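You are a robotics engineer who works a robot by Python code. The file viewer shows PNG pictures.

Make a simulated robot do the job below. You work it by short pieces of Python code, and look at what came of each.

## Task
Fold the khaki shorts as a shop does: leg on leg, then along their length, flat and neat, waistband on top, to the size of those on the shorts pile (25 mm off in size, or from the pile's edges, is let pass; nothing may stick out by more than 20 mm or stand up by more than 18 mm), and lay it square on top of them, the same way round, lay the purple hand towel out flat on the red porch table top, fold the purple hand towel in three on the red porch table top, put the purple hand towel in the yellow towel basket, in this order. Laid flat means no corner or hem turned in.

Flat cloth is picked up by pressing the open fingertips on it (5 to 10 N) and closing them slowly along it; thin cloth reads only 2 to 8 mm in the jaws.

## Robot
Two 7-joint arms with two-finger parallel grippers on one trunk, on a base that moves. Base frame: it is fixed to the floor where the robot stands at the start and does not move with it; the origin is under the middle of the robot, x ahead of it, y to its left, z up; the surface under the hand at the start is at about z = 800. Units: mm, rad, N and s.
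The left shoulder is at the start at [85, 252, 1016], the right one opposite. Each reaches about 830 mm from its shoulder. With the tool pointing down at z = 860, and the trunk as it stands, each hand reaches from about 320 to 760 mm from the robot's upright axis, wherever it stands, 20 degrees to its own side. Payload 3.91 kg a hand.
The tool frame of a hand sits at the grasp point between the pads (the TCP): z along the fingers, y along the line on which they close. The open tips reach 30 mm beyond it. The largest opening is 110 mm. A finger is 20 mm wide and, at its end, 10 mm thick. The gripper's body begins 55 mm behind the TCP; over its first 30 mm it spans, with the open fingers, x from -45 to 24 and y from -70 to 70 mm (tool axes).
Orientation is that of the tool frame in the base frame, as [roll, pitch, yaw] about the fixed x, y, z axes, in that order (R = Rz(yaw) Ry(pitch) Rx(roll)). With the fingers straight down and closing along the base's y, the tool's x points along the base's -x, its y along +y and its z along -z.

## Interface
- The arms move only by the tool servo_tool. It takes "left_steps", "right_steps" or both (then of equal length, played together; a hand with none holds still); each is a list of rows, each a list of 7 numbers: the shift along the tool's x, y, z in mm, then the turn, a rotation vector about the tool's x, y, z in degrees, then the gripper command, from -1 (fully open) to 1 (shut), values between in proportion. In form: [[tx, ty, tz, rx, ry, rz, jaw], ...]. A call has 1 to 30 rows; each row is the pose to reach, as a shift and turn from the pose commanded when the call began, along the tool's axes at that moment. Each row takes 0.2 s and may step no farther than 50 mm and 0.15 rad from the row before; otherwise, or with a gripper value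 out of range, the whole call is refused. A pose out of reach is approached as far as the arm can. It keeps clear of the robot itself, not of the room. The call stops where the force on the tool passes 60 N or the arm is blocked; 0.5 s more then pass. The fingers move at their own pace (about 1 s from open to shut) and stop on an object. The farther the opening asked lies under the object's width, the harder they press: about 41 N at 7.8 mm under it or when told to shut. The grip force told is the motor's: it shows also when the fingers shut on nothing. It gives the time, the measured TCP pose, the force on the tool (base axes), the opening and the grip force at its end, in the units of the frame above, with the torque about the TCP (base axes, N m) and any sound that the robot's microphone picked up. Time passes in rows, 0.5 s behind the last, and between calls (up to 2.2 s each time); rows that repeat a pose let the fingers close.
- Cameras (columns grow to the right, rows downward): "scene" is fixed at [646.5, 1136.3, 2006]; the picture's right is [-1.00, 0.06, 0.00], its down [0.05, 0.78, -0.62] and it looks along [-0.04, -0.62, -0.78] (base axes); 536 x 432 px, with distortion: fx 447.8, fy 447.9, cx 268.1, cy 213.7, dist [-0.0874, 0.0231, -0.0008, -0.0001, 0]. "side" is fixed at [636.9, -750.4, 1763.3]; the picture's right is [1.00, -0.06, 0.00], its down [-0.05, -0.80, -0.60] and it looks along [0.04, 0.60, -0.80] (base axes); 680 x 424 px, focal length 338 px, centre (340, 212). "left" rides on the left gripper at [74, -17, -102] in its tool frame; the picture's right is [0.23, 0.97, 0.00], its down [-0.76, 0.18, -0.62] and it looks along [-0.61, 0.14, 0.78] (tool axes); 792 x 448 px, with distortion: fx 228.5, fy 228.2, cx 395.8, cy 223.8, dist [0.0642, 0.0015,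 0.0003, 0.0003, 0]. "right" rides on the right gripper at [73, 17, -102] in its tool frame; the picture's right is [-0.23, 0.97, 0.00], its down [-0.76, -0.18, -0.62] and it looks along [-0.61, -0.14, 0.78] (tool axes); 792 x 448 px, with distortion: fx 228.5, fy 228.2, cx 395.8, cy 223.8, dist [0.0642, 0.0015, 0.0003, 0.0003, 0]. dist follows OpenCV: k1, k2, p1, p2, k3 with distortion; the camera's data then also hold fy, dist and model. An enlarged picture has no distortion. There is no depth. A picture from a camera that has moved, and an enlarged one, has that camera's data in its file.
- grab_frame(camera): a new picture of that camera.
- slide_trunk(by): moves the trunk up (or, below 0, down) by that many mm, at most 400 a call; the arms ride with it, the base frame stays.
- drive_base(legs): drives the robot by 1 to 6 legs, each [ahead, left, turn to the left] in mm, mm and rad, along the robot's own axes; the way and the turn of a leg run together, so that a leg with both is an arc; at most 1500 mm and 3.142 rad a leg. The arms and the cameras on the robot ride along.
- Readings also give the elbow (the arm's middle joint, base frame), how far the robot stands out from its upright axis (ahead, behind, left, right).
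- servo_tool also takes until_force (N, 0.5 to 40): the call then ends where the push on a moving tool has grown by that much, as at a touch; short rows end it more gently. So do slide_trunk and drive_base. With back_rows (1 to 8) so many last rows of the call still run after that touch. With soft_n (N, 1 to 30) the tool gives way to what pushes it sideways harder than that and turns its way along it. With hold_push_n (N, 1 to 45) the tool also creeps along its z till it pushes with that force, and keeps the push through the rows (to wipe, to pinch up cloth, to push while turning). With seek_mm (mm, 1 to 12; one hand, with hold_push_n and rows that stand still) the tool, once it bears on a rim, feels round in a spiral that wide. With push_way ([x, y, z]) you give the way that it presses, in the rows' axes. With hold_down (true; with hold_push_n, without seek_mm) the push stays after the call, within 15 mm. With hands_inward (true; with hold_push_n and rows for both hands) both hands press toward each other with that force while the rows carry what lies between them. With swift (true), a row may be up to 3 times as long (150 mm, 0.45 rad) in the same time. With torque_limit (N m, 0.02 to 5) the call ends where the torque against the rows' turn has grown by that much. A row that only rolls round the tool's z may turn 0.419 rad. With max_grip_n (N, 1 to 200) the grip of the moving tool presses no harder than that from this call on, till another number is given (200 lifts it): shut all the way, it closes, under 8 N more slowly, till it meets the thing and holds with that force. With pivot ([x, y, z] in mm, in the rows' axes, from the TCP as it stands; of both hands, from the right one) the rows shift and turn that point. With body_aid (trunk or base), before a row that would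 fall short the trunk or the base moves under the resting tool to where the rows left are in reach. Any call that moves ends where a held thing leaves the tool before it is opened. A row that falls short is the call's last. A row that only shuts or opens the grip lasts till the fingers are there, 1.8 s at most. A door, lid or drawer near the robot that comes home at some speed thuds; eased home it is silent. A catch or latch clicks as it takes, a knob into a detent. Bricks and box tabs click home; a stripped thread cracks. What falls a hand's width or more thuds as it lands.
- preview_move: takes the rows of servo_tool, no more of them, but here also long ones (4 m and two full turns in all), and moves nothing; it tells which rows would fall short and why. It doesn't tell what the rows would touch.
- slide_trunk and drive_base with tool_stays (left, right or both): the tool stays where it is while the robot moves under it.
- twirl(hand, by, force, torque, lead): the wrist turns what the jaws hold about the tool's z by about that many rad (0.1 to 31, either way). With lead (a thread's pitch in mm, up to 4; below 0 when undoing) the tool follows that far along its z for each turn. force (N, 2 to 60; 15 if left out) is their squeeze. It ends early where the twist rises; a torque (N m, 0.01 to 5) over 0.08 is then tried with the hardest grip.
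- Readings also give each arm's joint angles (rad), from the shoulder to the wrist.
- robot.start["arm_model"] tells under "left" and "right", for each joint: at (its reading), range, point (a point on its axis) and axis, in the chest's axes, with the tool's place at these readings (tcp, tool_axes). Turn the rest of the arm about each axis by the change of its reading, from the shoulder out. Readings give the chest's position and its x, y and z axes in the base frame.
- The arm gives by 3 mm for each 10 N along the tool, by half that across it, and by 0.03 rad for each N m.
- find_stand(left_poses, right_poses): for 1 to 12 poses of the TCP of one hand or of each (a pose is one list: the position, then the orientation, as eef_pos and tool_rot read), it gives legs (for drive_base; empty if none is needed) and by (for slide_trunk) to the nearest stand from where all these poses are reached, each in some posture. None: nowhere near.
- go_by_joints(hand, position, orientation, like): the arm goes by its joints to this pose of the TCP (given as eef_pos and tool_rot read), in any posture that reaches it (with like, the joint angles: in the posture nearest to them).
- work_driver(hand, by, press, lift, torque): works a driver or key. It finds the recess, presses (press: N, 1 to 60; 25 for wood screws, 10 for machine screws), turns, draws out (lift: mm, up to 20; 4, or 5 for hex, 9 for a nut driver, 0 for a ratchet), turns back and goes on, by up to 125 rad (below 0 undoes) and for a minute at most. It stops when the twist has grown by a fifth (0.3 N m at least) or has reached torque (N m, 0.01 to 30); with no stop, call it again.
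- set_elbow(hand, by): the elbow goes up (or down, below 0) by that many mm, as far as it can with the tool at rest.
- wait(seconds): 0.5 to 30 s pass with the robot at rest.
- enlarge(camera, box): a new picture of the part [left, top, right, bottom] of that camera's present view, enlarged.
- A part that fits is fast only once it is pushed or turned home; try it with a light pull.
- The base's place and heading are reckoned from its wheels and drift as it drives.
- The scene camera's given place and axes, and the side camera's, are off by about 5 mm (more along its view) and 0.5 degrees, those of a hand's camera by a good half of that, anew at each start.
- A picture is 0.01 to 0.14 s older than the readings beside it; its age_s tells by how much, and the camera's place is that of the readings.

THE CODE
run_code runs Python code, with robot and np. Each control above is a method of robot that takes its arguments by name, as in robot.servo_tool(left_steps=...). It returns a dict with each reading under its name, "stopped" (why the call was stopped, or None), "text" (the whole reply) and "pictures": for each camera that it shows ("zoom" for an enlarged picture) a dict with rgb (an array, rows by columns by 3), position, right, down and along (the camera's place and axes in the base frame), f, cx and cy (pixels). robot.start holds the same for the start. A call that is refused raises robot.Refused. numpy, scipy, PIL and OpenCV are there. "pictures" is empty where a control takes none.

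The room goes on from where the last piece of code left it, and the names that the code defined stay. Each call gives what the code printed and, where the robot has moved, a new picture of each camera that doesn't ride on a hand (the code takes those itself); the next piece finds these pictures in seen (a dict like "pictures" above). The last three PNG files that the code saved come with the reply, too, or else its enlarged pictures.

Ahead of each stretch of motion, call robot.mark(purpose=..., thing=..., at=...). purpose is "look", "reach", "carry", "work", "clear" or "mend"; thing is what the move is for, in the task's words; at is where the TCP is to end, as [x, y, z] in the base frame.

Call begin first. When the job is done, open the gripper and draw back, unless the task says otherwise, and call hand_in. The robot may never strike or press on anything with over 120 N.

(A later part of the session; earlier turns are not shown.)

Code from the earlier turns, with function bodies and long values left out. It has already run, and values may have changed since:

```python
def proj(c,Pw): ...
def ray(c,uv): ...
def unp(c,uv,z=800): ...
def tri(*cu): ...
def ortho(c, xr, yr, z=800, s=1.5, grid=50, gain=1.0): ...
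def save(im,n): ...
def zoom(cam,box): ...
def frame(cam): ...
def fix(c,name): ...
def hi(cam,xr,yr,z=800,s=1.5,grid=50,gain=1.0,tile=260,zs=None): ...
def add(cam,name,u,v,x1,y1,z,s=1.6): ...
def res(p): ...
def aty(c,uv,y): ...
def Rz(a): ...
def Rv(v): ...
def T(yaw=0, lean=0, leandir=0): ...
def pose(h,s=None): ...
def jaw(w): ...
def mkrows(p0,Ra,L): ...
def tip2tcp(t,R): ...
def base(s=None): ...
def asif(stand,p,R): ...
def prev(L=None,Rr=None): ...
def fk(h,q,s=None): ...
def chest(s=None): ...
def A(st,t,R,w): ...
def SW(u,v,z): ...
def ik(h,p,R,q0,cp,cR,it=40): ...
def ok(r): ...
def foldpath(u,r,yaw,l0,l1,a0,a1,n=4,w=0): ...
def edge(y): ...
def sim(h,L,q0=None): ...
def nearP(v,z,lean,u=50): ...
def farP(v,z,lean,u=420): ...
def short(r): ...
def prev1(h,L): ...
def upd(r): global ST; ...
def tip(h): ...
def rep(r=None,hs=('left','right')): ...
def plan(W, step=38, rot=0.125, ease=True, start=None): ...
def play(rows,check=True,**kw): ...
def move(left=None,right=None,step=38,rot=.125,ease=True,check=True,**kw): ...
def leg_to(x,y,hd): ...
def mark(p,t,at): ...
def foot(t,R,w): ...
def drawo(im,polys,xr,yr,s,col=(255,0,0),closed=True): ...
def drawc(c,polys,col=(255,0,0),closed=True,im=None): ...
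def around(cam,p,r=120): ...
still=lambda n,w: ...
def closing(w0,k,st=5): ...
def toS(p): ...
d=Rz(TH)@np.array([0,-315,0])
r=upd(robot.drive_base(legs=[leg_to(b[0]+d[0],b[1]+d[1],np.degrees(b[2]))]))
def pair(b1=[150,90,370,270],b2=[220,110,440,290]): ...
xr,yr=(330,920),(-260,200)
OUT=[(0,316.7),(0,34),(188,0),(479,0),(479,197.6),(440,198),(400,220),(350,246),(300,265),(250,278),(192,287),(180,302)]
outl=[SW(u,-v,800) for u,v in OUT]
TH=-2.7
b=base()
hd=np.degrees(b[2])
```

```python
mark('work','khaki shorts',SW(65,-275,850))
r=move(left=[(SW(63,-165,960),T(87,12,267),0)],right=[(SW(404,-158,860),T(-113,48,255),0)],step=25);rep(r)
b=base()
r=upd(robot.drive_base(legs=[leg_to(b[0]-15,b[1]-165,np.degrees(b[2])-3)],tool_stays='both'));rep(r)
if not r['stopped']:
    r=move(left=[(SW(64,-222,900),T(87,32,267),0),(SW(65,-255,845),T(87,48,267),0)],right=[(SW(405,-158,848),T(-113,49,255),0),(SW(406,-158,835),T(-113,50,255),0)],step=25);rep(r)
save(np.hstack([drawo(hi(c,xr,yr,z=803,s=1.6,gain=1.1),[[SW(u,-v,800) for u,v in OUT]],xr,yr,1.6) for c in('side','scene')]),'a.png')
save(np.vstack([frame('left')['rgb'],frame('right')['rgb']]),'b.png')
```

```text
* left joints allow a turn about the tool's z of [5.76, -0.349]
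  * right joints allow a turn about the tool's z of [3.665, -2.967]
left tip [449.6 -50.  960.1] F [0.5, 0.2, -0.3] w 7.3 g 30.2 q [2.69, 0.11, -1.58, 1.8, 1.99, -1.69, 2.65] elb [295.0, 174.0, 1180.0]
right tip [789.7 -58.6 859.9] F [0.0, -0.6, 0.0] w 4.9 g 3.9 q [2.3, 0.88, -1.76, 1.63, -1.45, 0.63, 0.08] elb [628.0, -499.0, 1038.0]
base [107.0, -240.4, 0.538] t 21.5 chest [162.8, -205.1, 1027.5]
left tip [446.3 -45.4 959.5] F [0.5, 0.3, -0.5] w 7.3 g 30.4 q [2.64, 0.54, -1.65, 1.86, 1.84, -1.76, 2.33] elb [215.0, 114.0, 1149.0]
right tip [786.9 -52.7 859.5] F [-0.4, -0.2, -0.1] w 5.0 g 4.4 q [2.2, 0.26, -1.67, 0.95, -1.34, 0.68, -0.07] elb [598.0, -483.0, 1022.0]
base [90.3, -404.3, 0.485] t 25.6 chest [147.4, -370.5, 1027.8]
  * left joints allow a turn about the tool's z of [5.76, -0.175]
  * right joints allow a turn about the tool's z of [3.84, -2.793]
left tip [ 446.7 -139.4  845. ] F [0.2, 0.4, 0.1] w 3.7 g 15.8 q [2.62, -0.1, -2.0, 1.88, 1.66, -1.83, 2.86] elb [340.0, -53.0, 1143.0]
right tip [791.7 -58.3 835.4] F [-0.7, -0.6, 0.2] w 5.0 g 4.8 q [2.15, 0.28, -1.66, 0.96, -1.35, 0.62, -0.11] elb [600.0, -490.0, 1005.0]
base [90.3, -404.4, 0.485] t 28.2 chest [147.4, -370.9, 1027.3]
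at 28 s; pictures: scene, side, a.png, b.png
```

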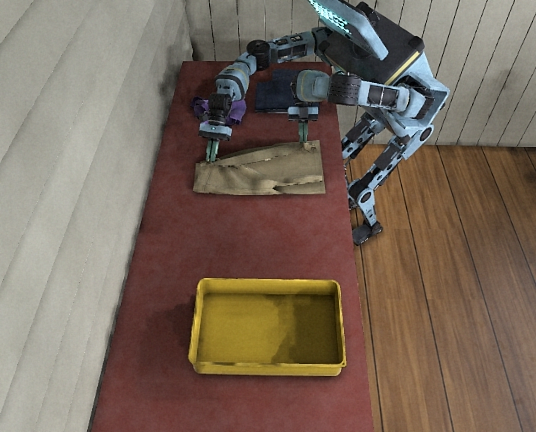

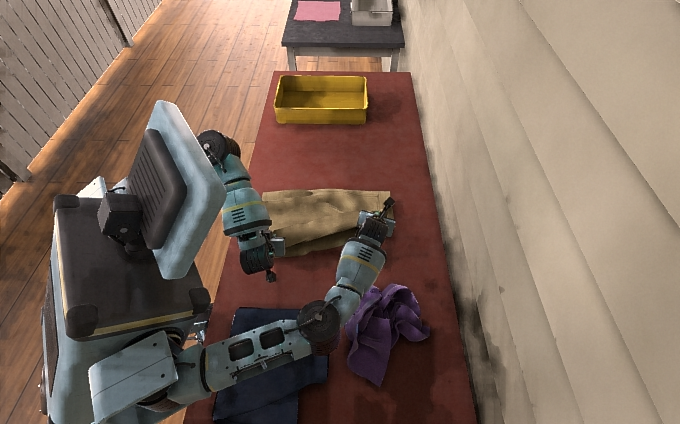

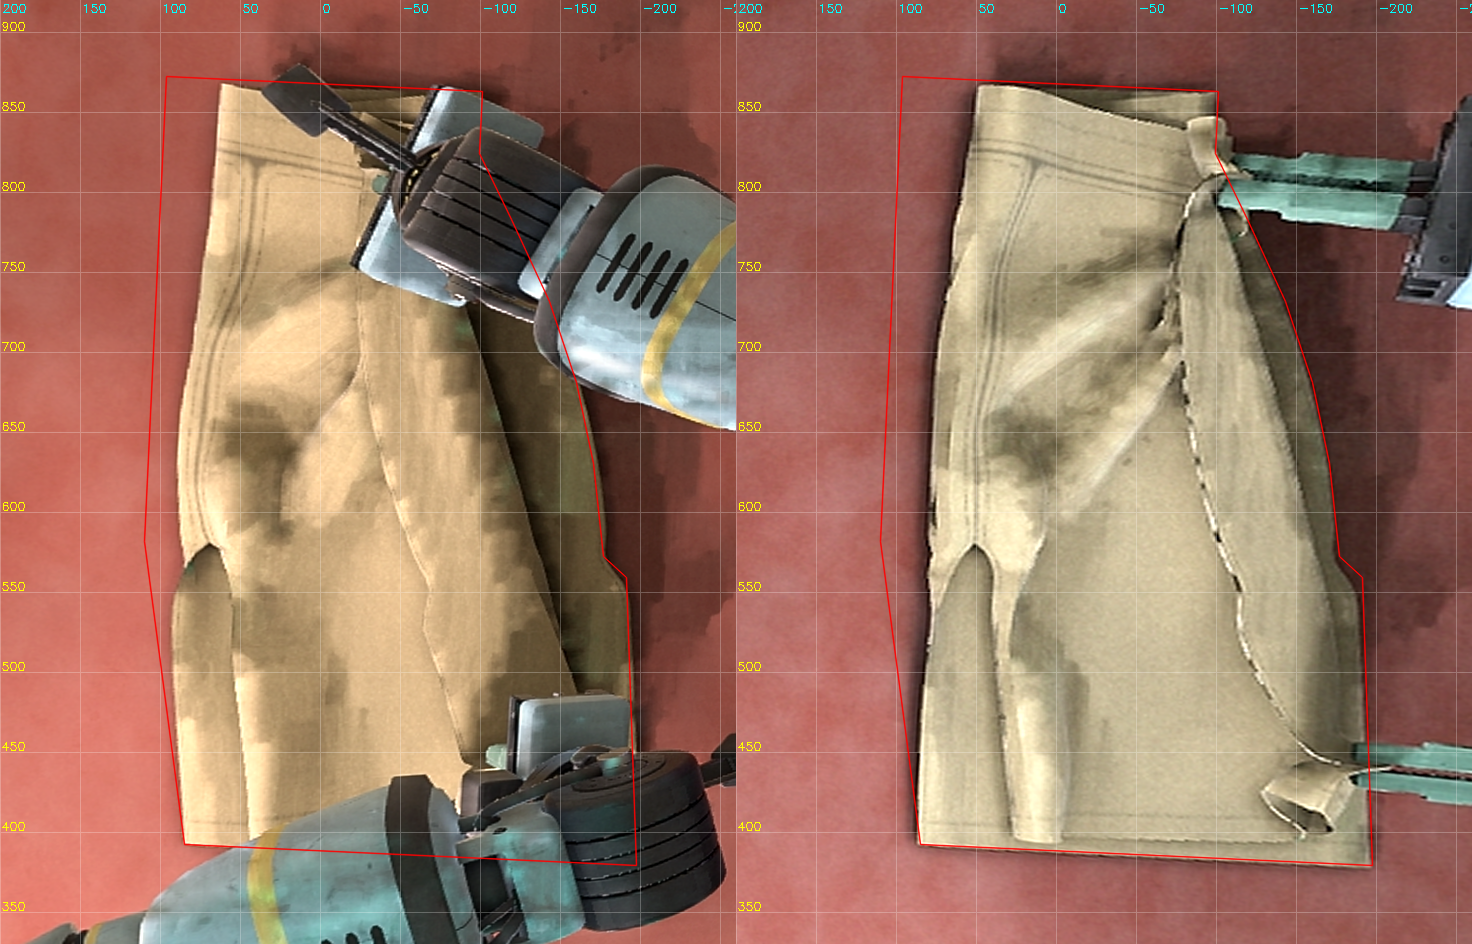

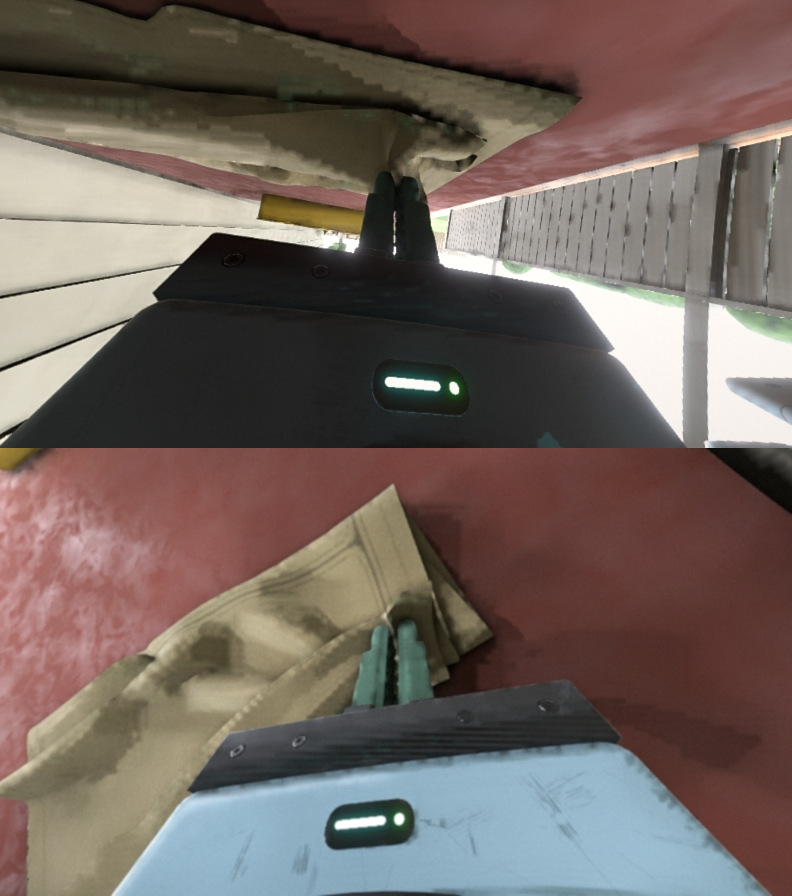

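```python
mark('mend','khaki shorts',SW(65,-220,850))
Ln=[(SW(65,-222,925),T(87,40,267),0),(SW(65,-160,985),T(87,30,267),0),(SW(65,-118,990),T(87,28,267),0),(SW(64,-178,905),T(87,42,267),0),(SW(63,-200,842),T(87,48,267),0)]
Lf=[(SW(406,-134,885),T(-113,54,250),0),(SW(406,-100,910),T(-113,58,247),0),(SW(406,-68,905),T(-113,60,245),0),(SW(408,-88,865),T(-113,56,247),0),(SW(409,-97,836),T(-113,54,247),0)]
r=move(left=Ln,right=Lf,step=25);rep(r)
def both(xr,yr,z=803,s=1.6,polys=(),gain=1.1,cams=('side','scene')):
    return np.hstack([drawo(hi(c,xr,yr,z=z,s=s,gain=gain),polys,xr,yr,s) for c in cams])
save(both(xr,yr,z=808,polys=[[SW(u,-v,800) for u,v in OUT]]),'a.png')
```

```text
* left joints allow a turn about the tool's z of [5.76, -0.175]
  * right joints allow a turn about the tool's z of [3.142, -2.793]
left tip [448.2 -83.1 841.4] F [1.0, 0.5, 0.0] w 3.7 g 15.7 q [2.58, 0.06, -2.02, 1.95, 1.53, -1.84, 2.8] elb [323.0, -1.0, 1135.0]
right tip [797.8   2.6 836.2] F [-0.8, -0.5, 0.1] w 5.0 g 4.6 q [2.13, 0.08, -1.68, 0.73, -1.46, 0.51, -0.06] elb [573.0, -427.0, 997.0]
base [90.2, -404.3, 0.485] t 32.4 chest [147.4, -370.9, 1027.6]
at 32 s; pictures: scene, side, a.png
```

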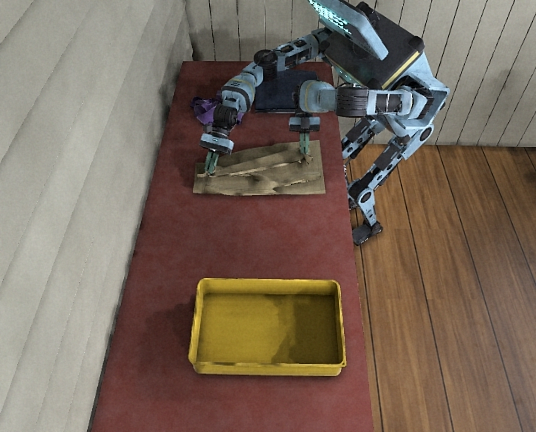

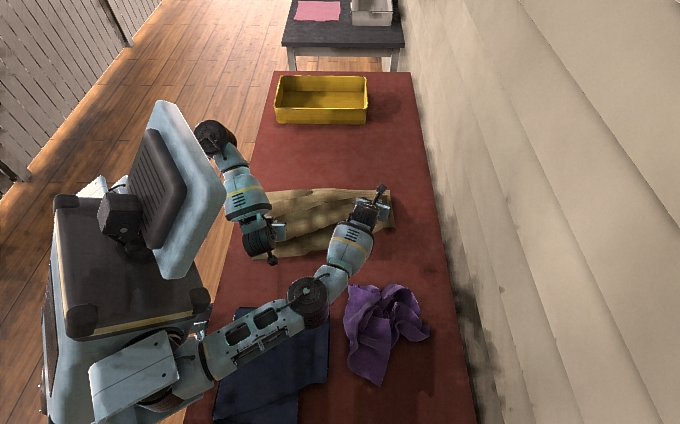

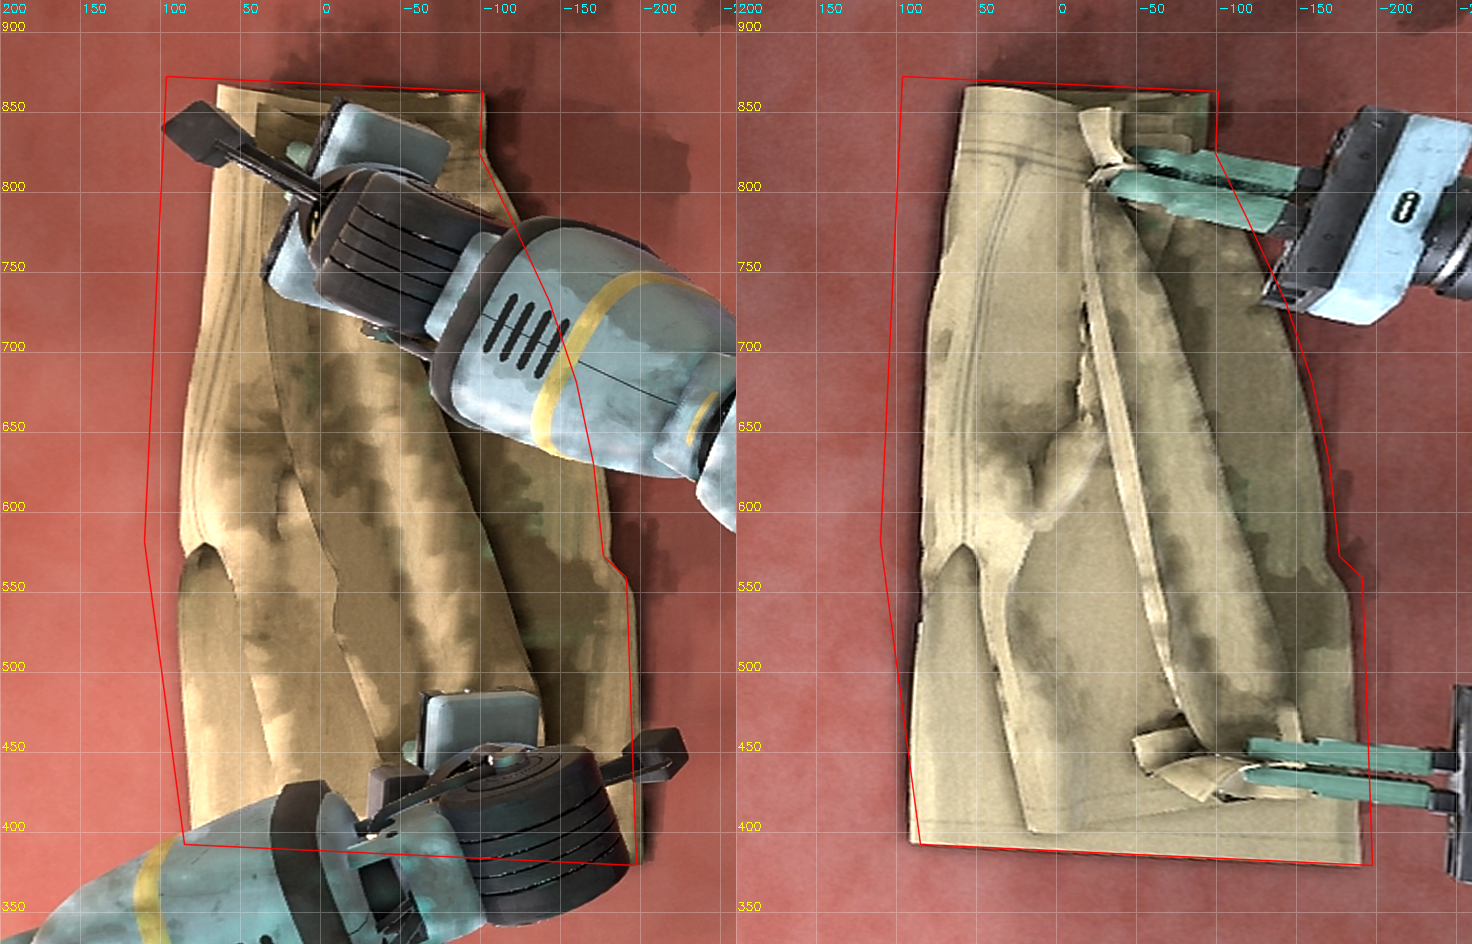

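```python
mark('mend','khaki shorts',SW(65,-20,1070))
Ln=[(SW(64,-175,930),T(87,42,267),0),(SW(65,-125,1040),T(87,35,267),0)]
Lf=[(SW(408,-100,885),T(-113,56,246),0),(SW(407,-92,948),T(-113,58,243),0)]
r=move(left=Ln,right=Lf,step=28);rep(r)
b=base();d=Rz(TH)@np.array([0,108,0])
r=upd(robot.drive_base(legs=[leg_to(b[0]+d[0],b[1]+d[1],np.degrees(b[2]))]));rep(r)
print(toS(tip('left')).round(),toS(tip('right')).round())
save(pair([170,90,350,230],[220,120,440,270]),'a.png')
save(both(xr,yr,z=803,polys=[[SW(u,-v,800) for u,v in OUT]]),'b.png')
```

```text
* left joints allow a turn about the tool's z of [5.236, -0.698]
  * right joints allow a turn about the tool's z of [2.967, -2.967]
left tip [ 453.1   -7.9 1040. ] F [0.7, 0.3, -0.6] w 3.8 g 15.7 q [2.87, 0.41, -1.79, 1.78, 1.73, -1.93, 2.23] elb [213.0, 69.0, 1214.0]
right tip [796.    9.1 948.2] F [-0.6, -0.5, -0.3] w 5.0 g 4.6 q [2.32, 0.09, -1.71, 0.82, -1.54, 0.57, 0.12] elb [573.0, -432.0, 1060.0]
base [90.2, -404.3, 0.485] t 34.8 chest [147.2, -370.9, 1028.2]
left tip [ 458.2   98.3 1039.6] F [0.9, 0.3, -0.7] w 3.8 g 16.1 q [2.87, 0.41, -1.79, 1.78, 1.73, -1.93, 2.23] elb [219.0, 175.0, 1214.0]
right tip [801.7 115.  948. ] F [-1.0, -0.6, -0.3] w 5.0 g 4.7 q [2.32, 0.1, -1.71, 0.82, -1.54, 0.57, 0.12] elb [578.0, -327.0, 1059.0]
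base [97.1, -292.4, 0.487] t 36.7 chest [151.7, -264.2, 1028.3]
[  65.  -18. 1040.] [407.  15. 948.]
at 38 s; pictures: scene, side, a.png, b.png
```

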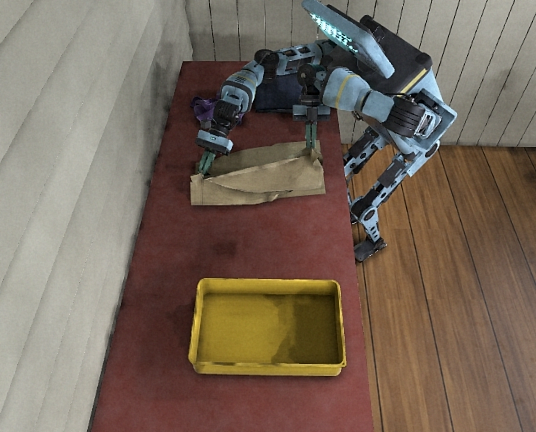

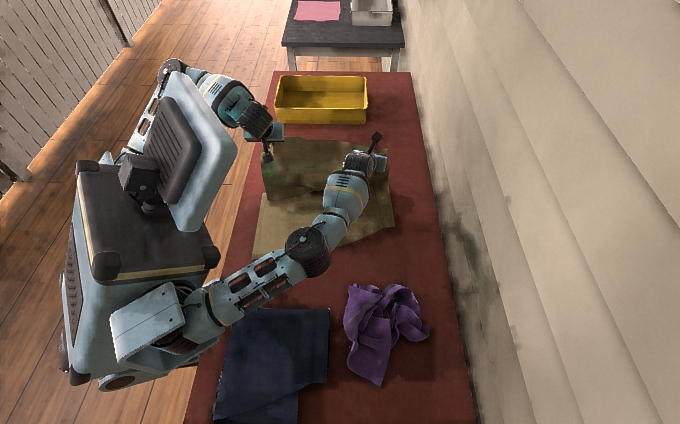

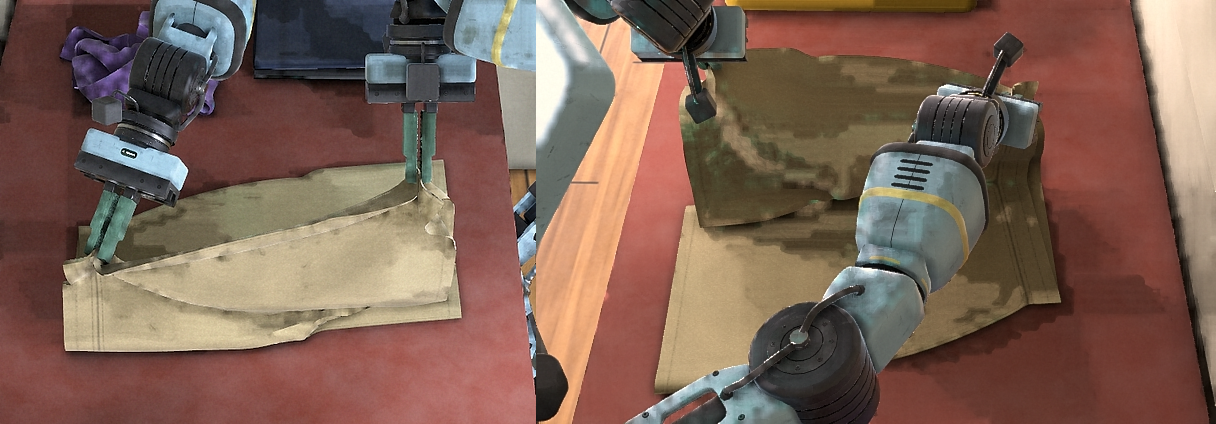

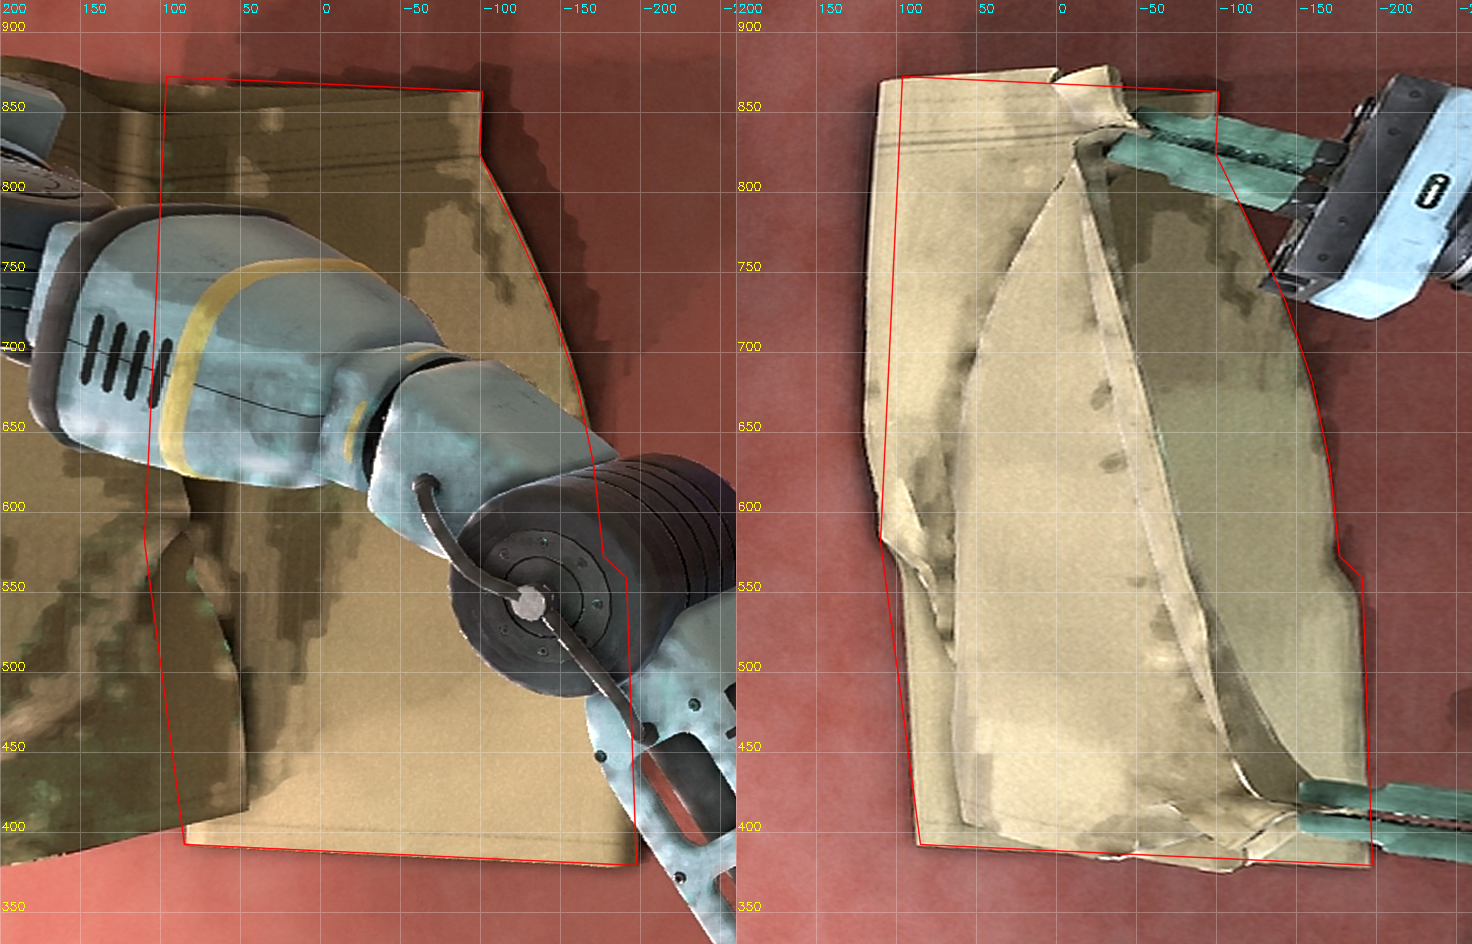

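```python
mark('work','khaki shorts',SW(65,-125,990))
Ln=[(SW(72,-12,1082),T(87,33,267),0),(SW(70,-22,1068),T(87,33,267),0),(SW(67,-72,1022),T(87,35,267),0),(SW(66,-125,968),T(87,35,267),0)]
Lf=[(SW(407,16,965),T(-113,58,243),0),(SW(407,10,958),T(-113,58,243),0),(SW(408,-18,935),T(-113,58,245),0),(SW(408,-48,908),T(-113,57,247),0)]
rows=plan({'left':Ln[:1],'right':Lf[:1]},step=14)
r=play(rows);rep(r)
save(both(xr,yr,z=803,polys=[[SW(u,-v,800) for u,v in OUT]]),'b.png')
```

```text
* left joints allow a turn about the tool's z of [5.061, -0.873]
  * right joints allow a turn about the tool's z of [2.967, -2.967]
left tip [ 466.   103.8 1081.3] F [0.7, 0.3, -0.9] w 3.7 g 15.5 q [2.9, 0.39, -1.75, 1.64, 1.75, -1.99, 2.12] elb [216.0, 168.0, 1224.0]
right tip [800.7 115.6 964.8] F [-0.8, -0.5, -0.2] w 5.0 g 4.5 q [2.34, 0.09, -1.7, 0.8, -1.52, 0.6, 0.1] elb [576.0, -325.0, 1067.0]
base [97.1, -292.1, 0.487] t 39.2 chest [151.7, -264.1, 1028.3]
at 40 s; pictures: scene, side, b.png
```

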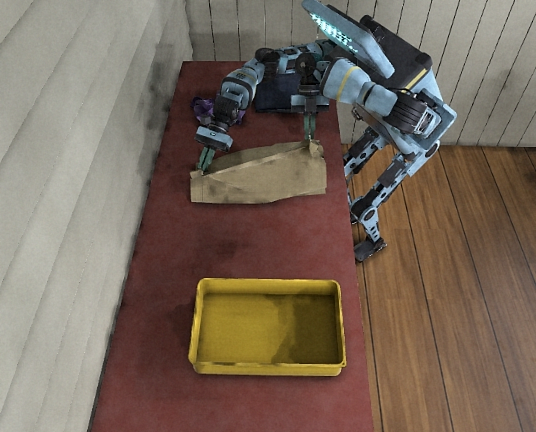

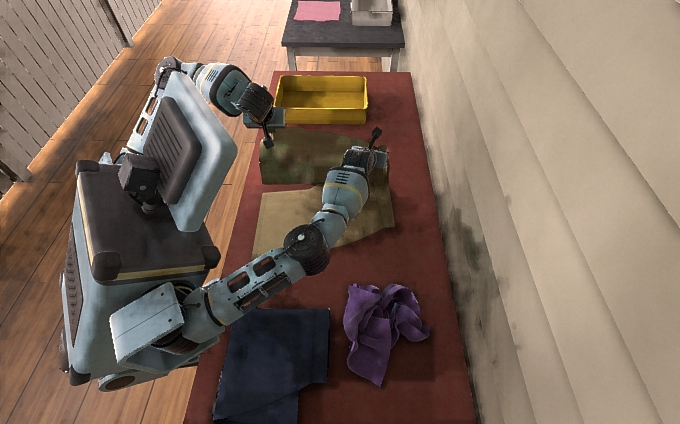

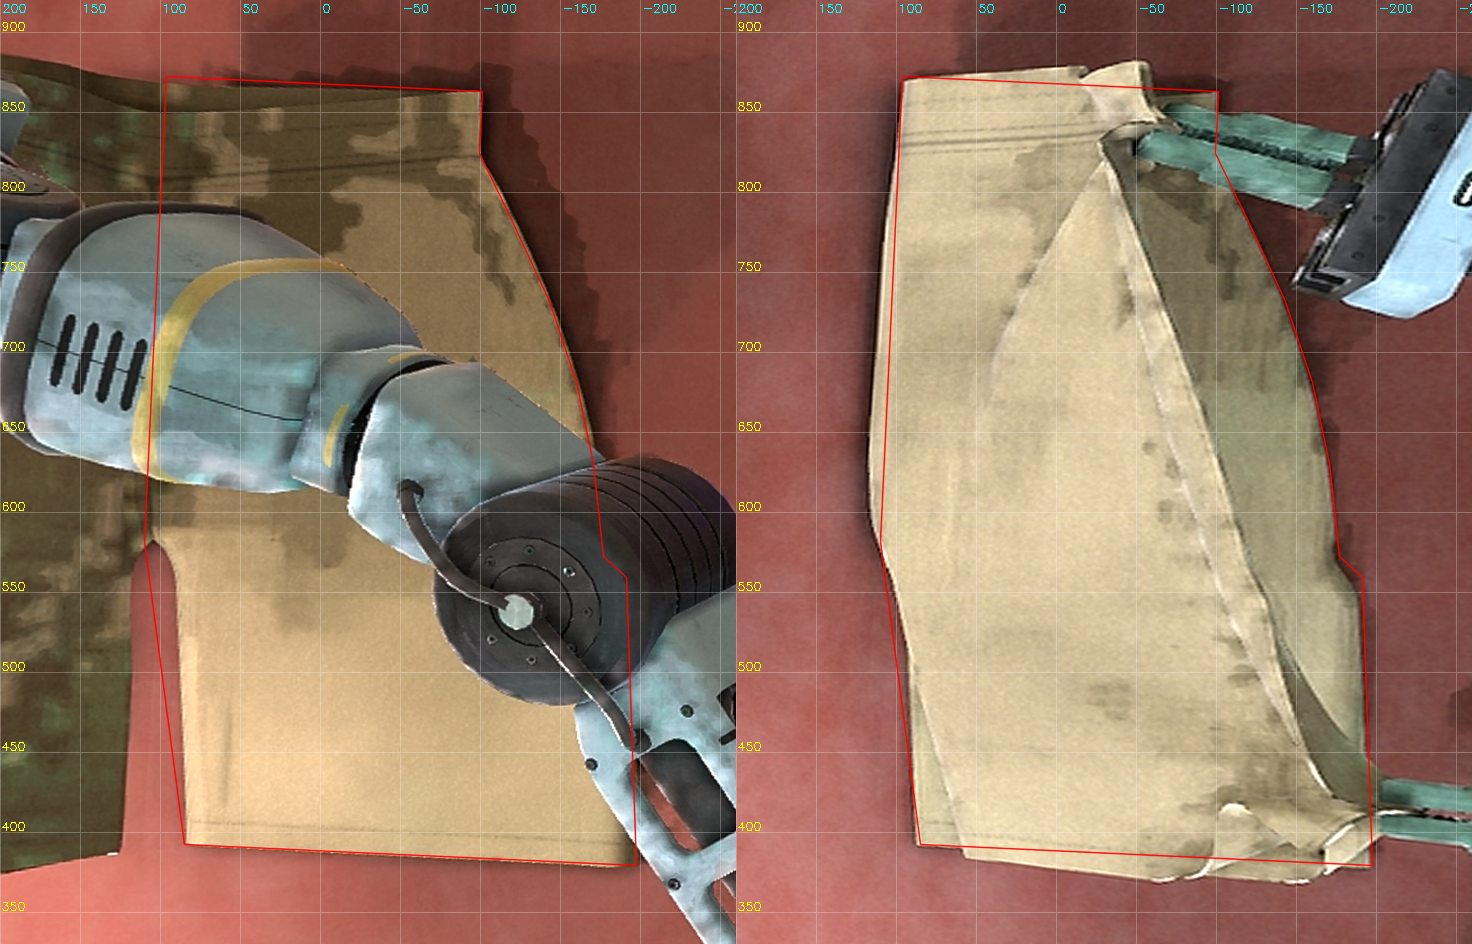

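```python
mark('work','khaki shorts',SW(66,-125,980))
Ln=[(SW(72,-22,1066),T(87,33,267),0),(SW(71,-26,1046),T(87,33,267),0),(SW(70,-48,1028),T(87,34,267),0),(SW(67,-128,952),T(87,35,267),0)]
Lf=[(SW(407,10,959),T(-113,58,243),0),(SW(407,4,952),T(-113,58,243),0),(SW(408,-10,940),T(-113,58,244),0),(SW(409,-58,896),T(-113,57,247),0)]
r=move(left=Ln,right=Lf,step=20);rep(r)
save(both(xr,yr,z=806,polys=[[SW(u,-v,800) for u,v in OUT]]),'b.png')
for ln in (35,40,48):
    print(ln,prev1('left',[(tip2tcp(SW(66,-240,838),T(87,ln,267)),T(87,ln,267),0)]))
```

```text
* left joints allow a turn about the tool's z of [5.585, -0.349]
  * right joints allow a turn about the tool's z of [2.793, -3.142]
left tip [454.4 -12.8 953.2] F [0.5, 0.4, -0.3] w 3.7 g 15.8 q [2.77, 0.16, -1.79, 1.87, 1.8, -1.84, 2.61] elb [286.0, 118.0, 1196.0]
right tip [800.3  41.9 895.8] F [-0.3, -0.5, -0.2] w 5.0 g 4.4 q [2.28, 0.37, -1.76, 1.18, -1.64, 0.47, 0.25] elb [610.0, -413.0, 1043.0]
base [97.1, -292.1, 0.487] t 43.8 chest [151.7, -264.2, 1028.3]
35 ["l:row 1 (row 1: the arm would meet the robot's body; short by 9.0 mm and"]
40 ["l:row 1 (row 1: the arm would meet the robot's body; short by 28.0 mm an"]
48 ["l:row 1 (row 1: the arm would meet the robot's body; short by 51.0 mm an"]
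at 44 s; pictures: scene, side, b.png
```

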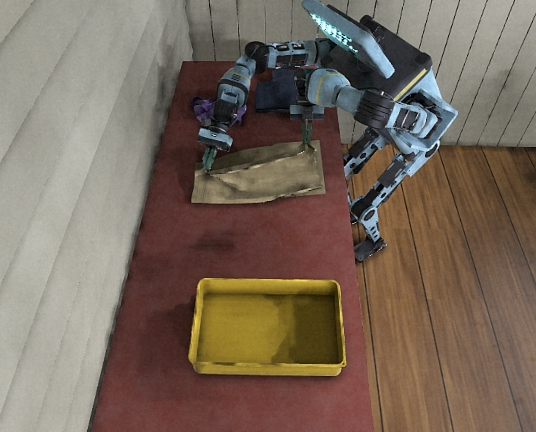

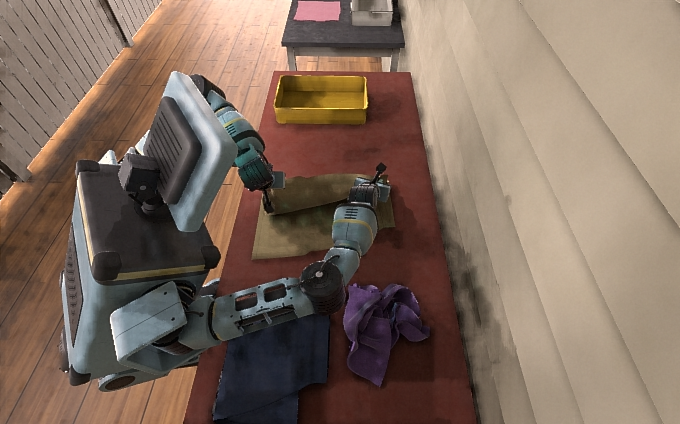

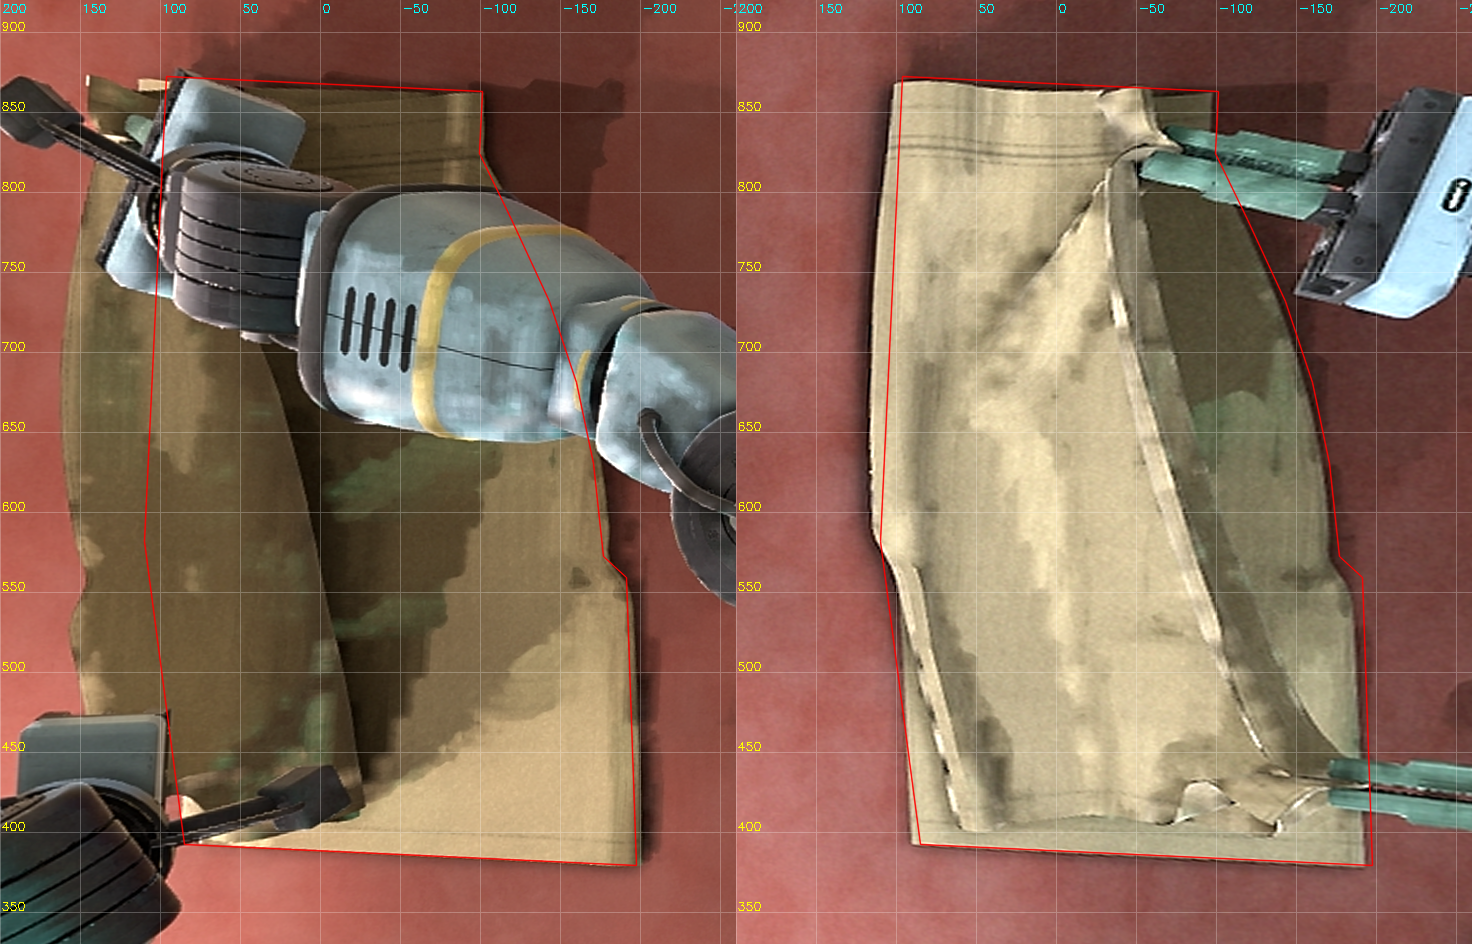

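```python
mark('work','khaki shorts',SW(63,-255,860))
Ln=[(SW(65,-195,886),T(87,32,267),0),(SW(63,-244,834),T(87,29,267),0)]
Lf=[(SW(409,-98,860),T(-113,56,248),0),(SW(409,-130,832),T(-113,55,249),0)]
r=move(left=Ln,right=Lf,step=22);rep(r)
save(both(xr,yr,z=808,polys=[[SW(u,-v,800) for u,v in OUT]]),'b.png')
save(np.vstack([frame('left')['rgb'],frame('right')['rgb']]),'c.png')
```

```text
* left joints allow a turn about the tool's z of [5.934, 0.0]
  * right joints allow a turn about the tool's z of [2.793, -3.142]
left tip [ 445.2 -127.5  834.1] F [1.5, 0.8, -0.1] w 3.7 g 15.4 q [2.57, -0.14, -1.83, 1.82, 1.76, -1.68, 2.9] elb [352.0, 42.0, 1134.0]
right tip [796.9 -29.9 832.3] F [-1.4, -0.5, -0.1] w 5.2 g 5.7 q [2.2, 0.57, -1.79, 1.38, -1.67, 0.42, 0.22] elb [618.0, -479.0, 1017.0]
base [97.1, -292.1, 0.487] t 46.3 chest [151.7, -264.1, 1028.4]
at 46 s; pictures: scene, side, b.png, c.png
```

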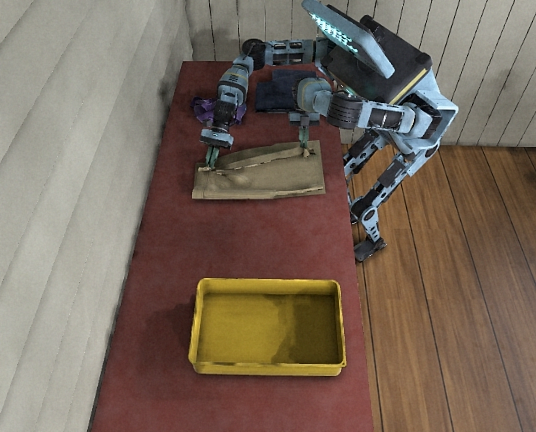

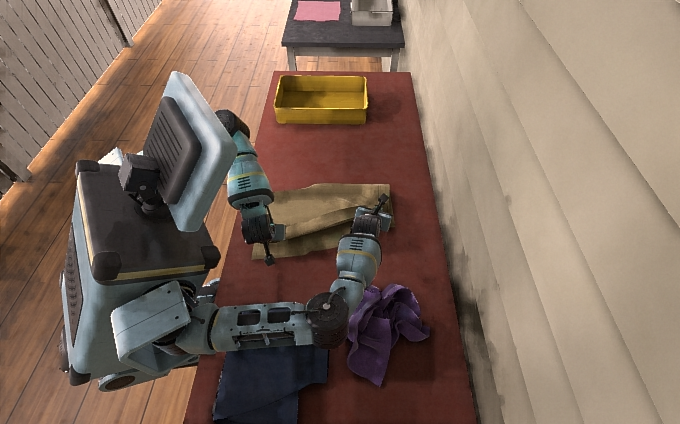

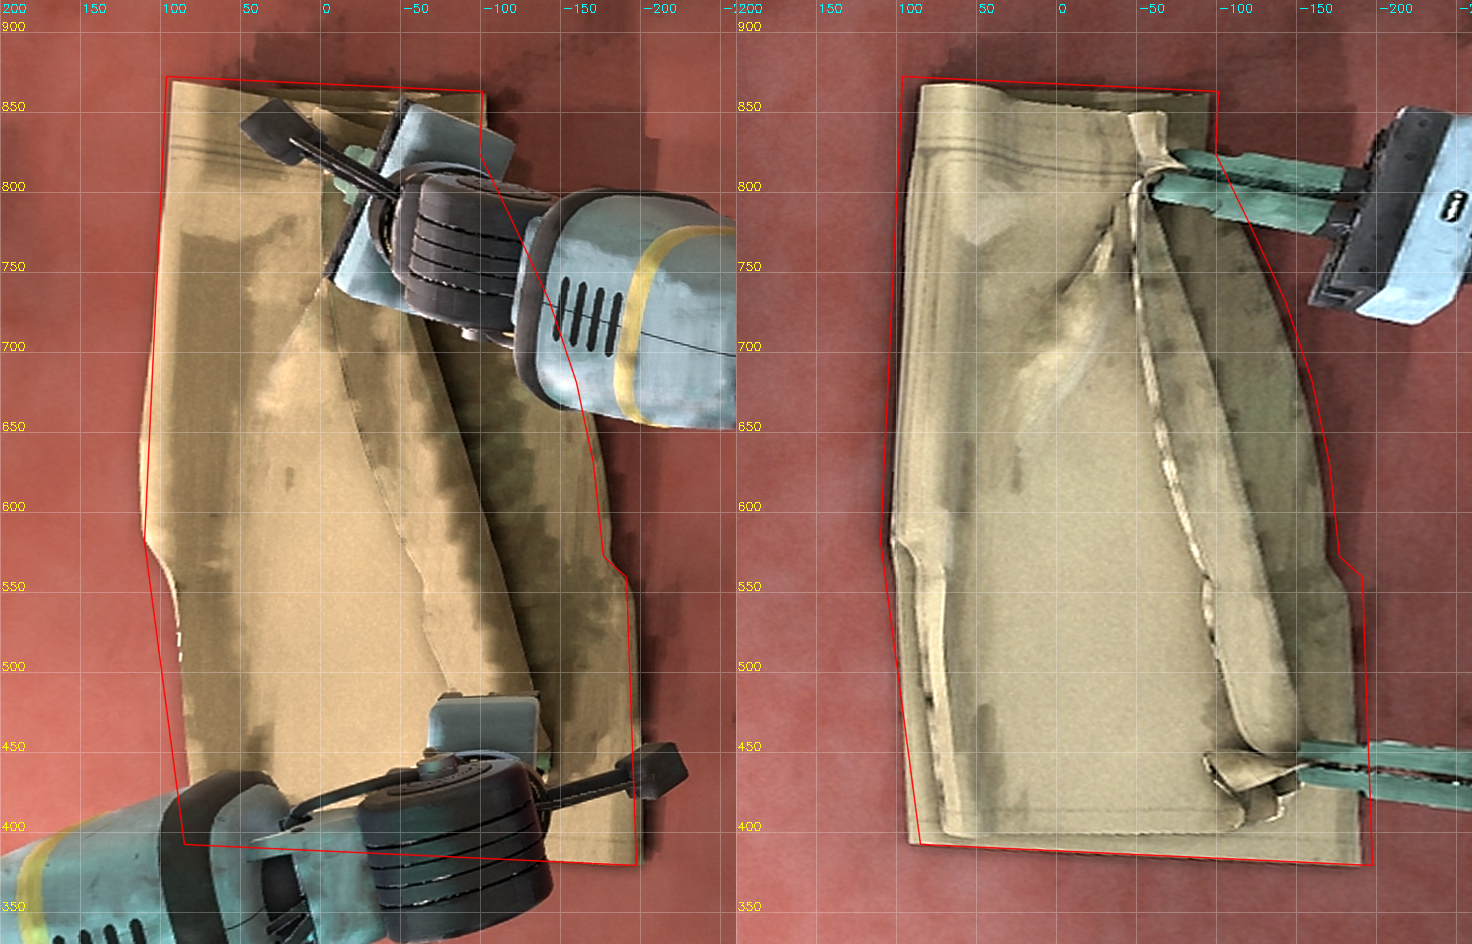

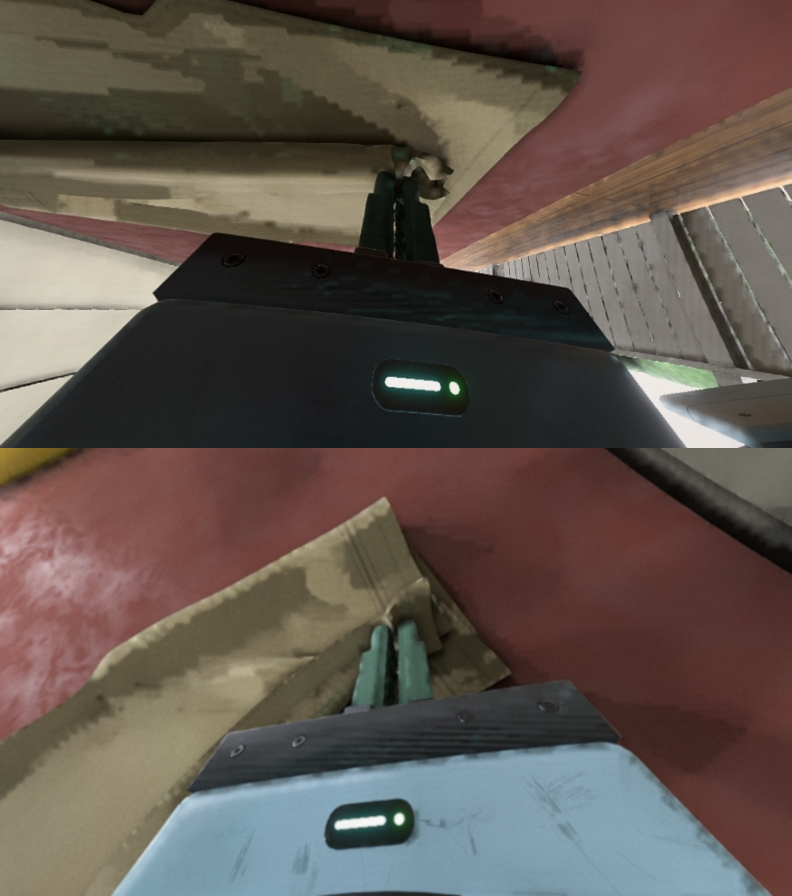

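```python
mark('clear','khaki shorts',SW(63,-255,930))
Ln=[(SW(63,-246,830),T(87,28,267),22),(SW(63,-247,831),T(87,28,267),30),(SW(63,-256,850),T(87,22,267),34),(SW(66,-256,910),T(87,12,267),34)]
Lf=[(SW(409,-132,830),T(-113,55,249),22),(SW(409,-133,831),T(-113,55,249),30),(SW(404,-160,852),T(-113,52,249),34),(SW(400,-190,910),T(-113,42,249),34)]
rows={'left':[(tip2tcp(t,R),R,w) for t,R,w in [Ln[0]]*2+[Ln[1]]*2],'right':[(tip2tcp(t,R),R,w) for t,R,w in [Lf[0]]*2+[Lf[1]]*2]}
more=plan({'left':Ln[2:],'right':Lf[2:]},step=28,start={'left':Ln[1],'right':Lf[1]})
r=play({h:rows[h]+more[h] for h in rows});rep(r)
save(both(xr,yr,z=808,polys=[[SW(u,-v,800) for u,v in OUT]]),'b.png')
save(np.vstack([frame('left')['rgb'],frame('right')['rgb']]),'c.png')
```

```text
* left joints allow a turn about the tool's z of [5.76, -0.349]
  * right joints allow a turn about the tool's z of [2.967, -2.967]
left tip [ 447.2 -140.2  910. ] F [0.2, 0.2, 0.1] w 33.7 g 0.1 q [2.6, 0.05, -1.62, 1.83, 1.9, -1.64, 2.78] elb [324.0, 97.0, 1153.0]
right tip [785.1 -89.3 909.7] F [-0.1, -0.5, -0.1] w 34.2 g 0.2 q [2.4, 0.66, -1.76, 1.45, -1.44, 0.82, 0.11] elb [612.0, -511.0, 1075.0]
base [97.1, -292.1, 0.487] t 49.4 chest [151.8, -264.2, 1029.2]
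at 49 s; pictures: scene, side, b.png, c.png
```

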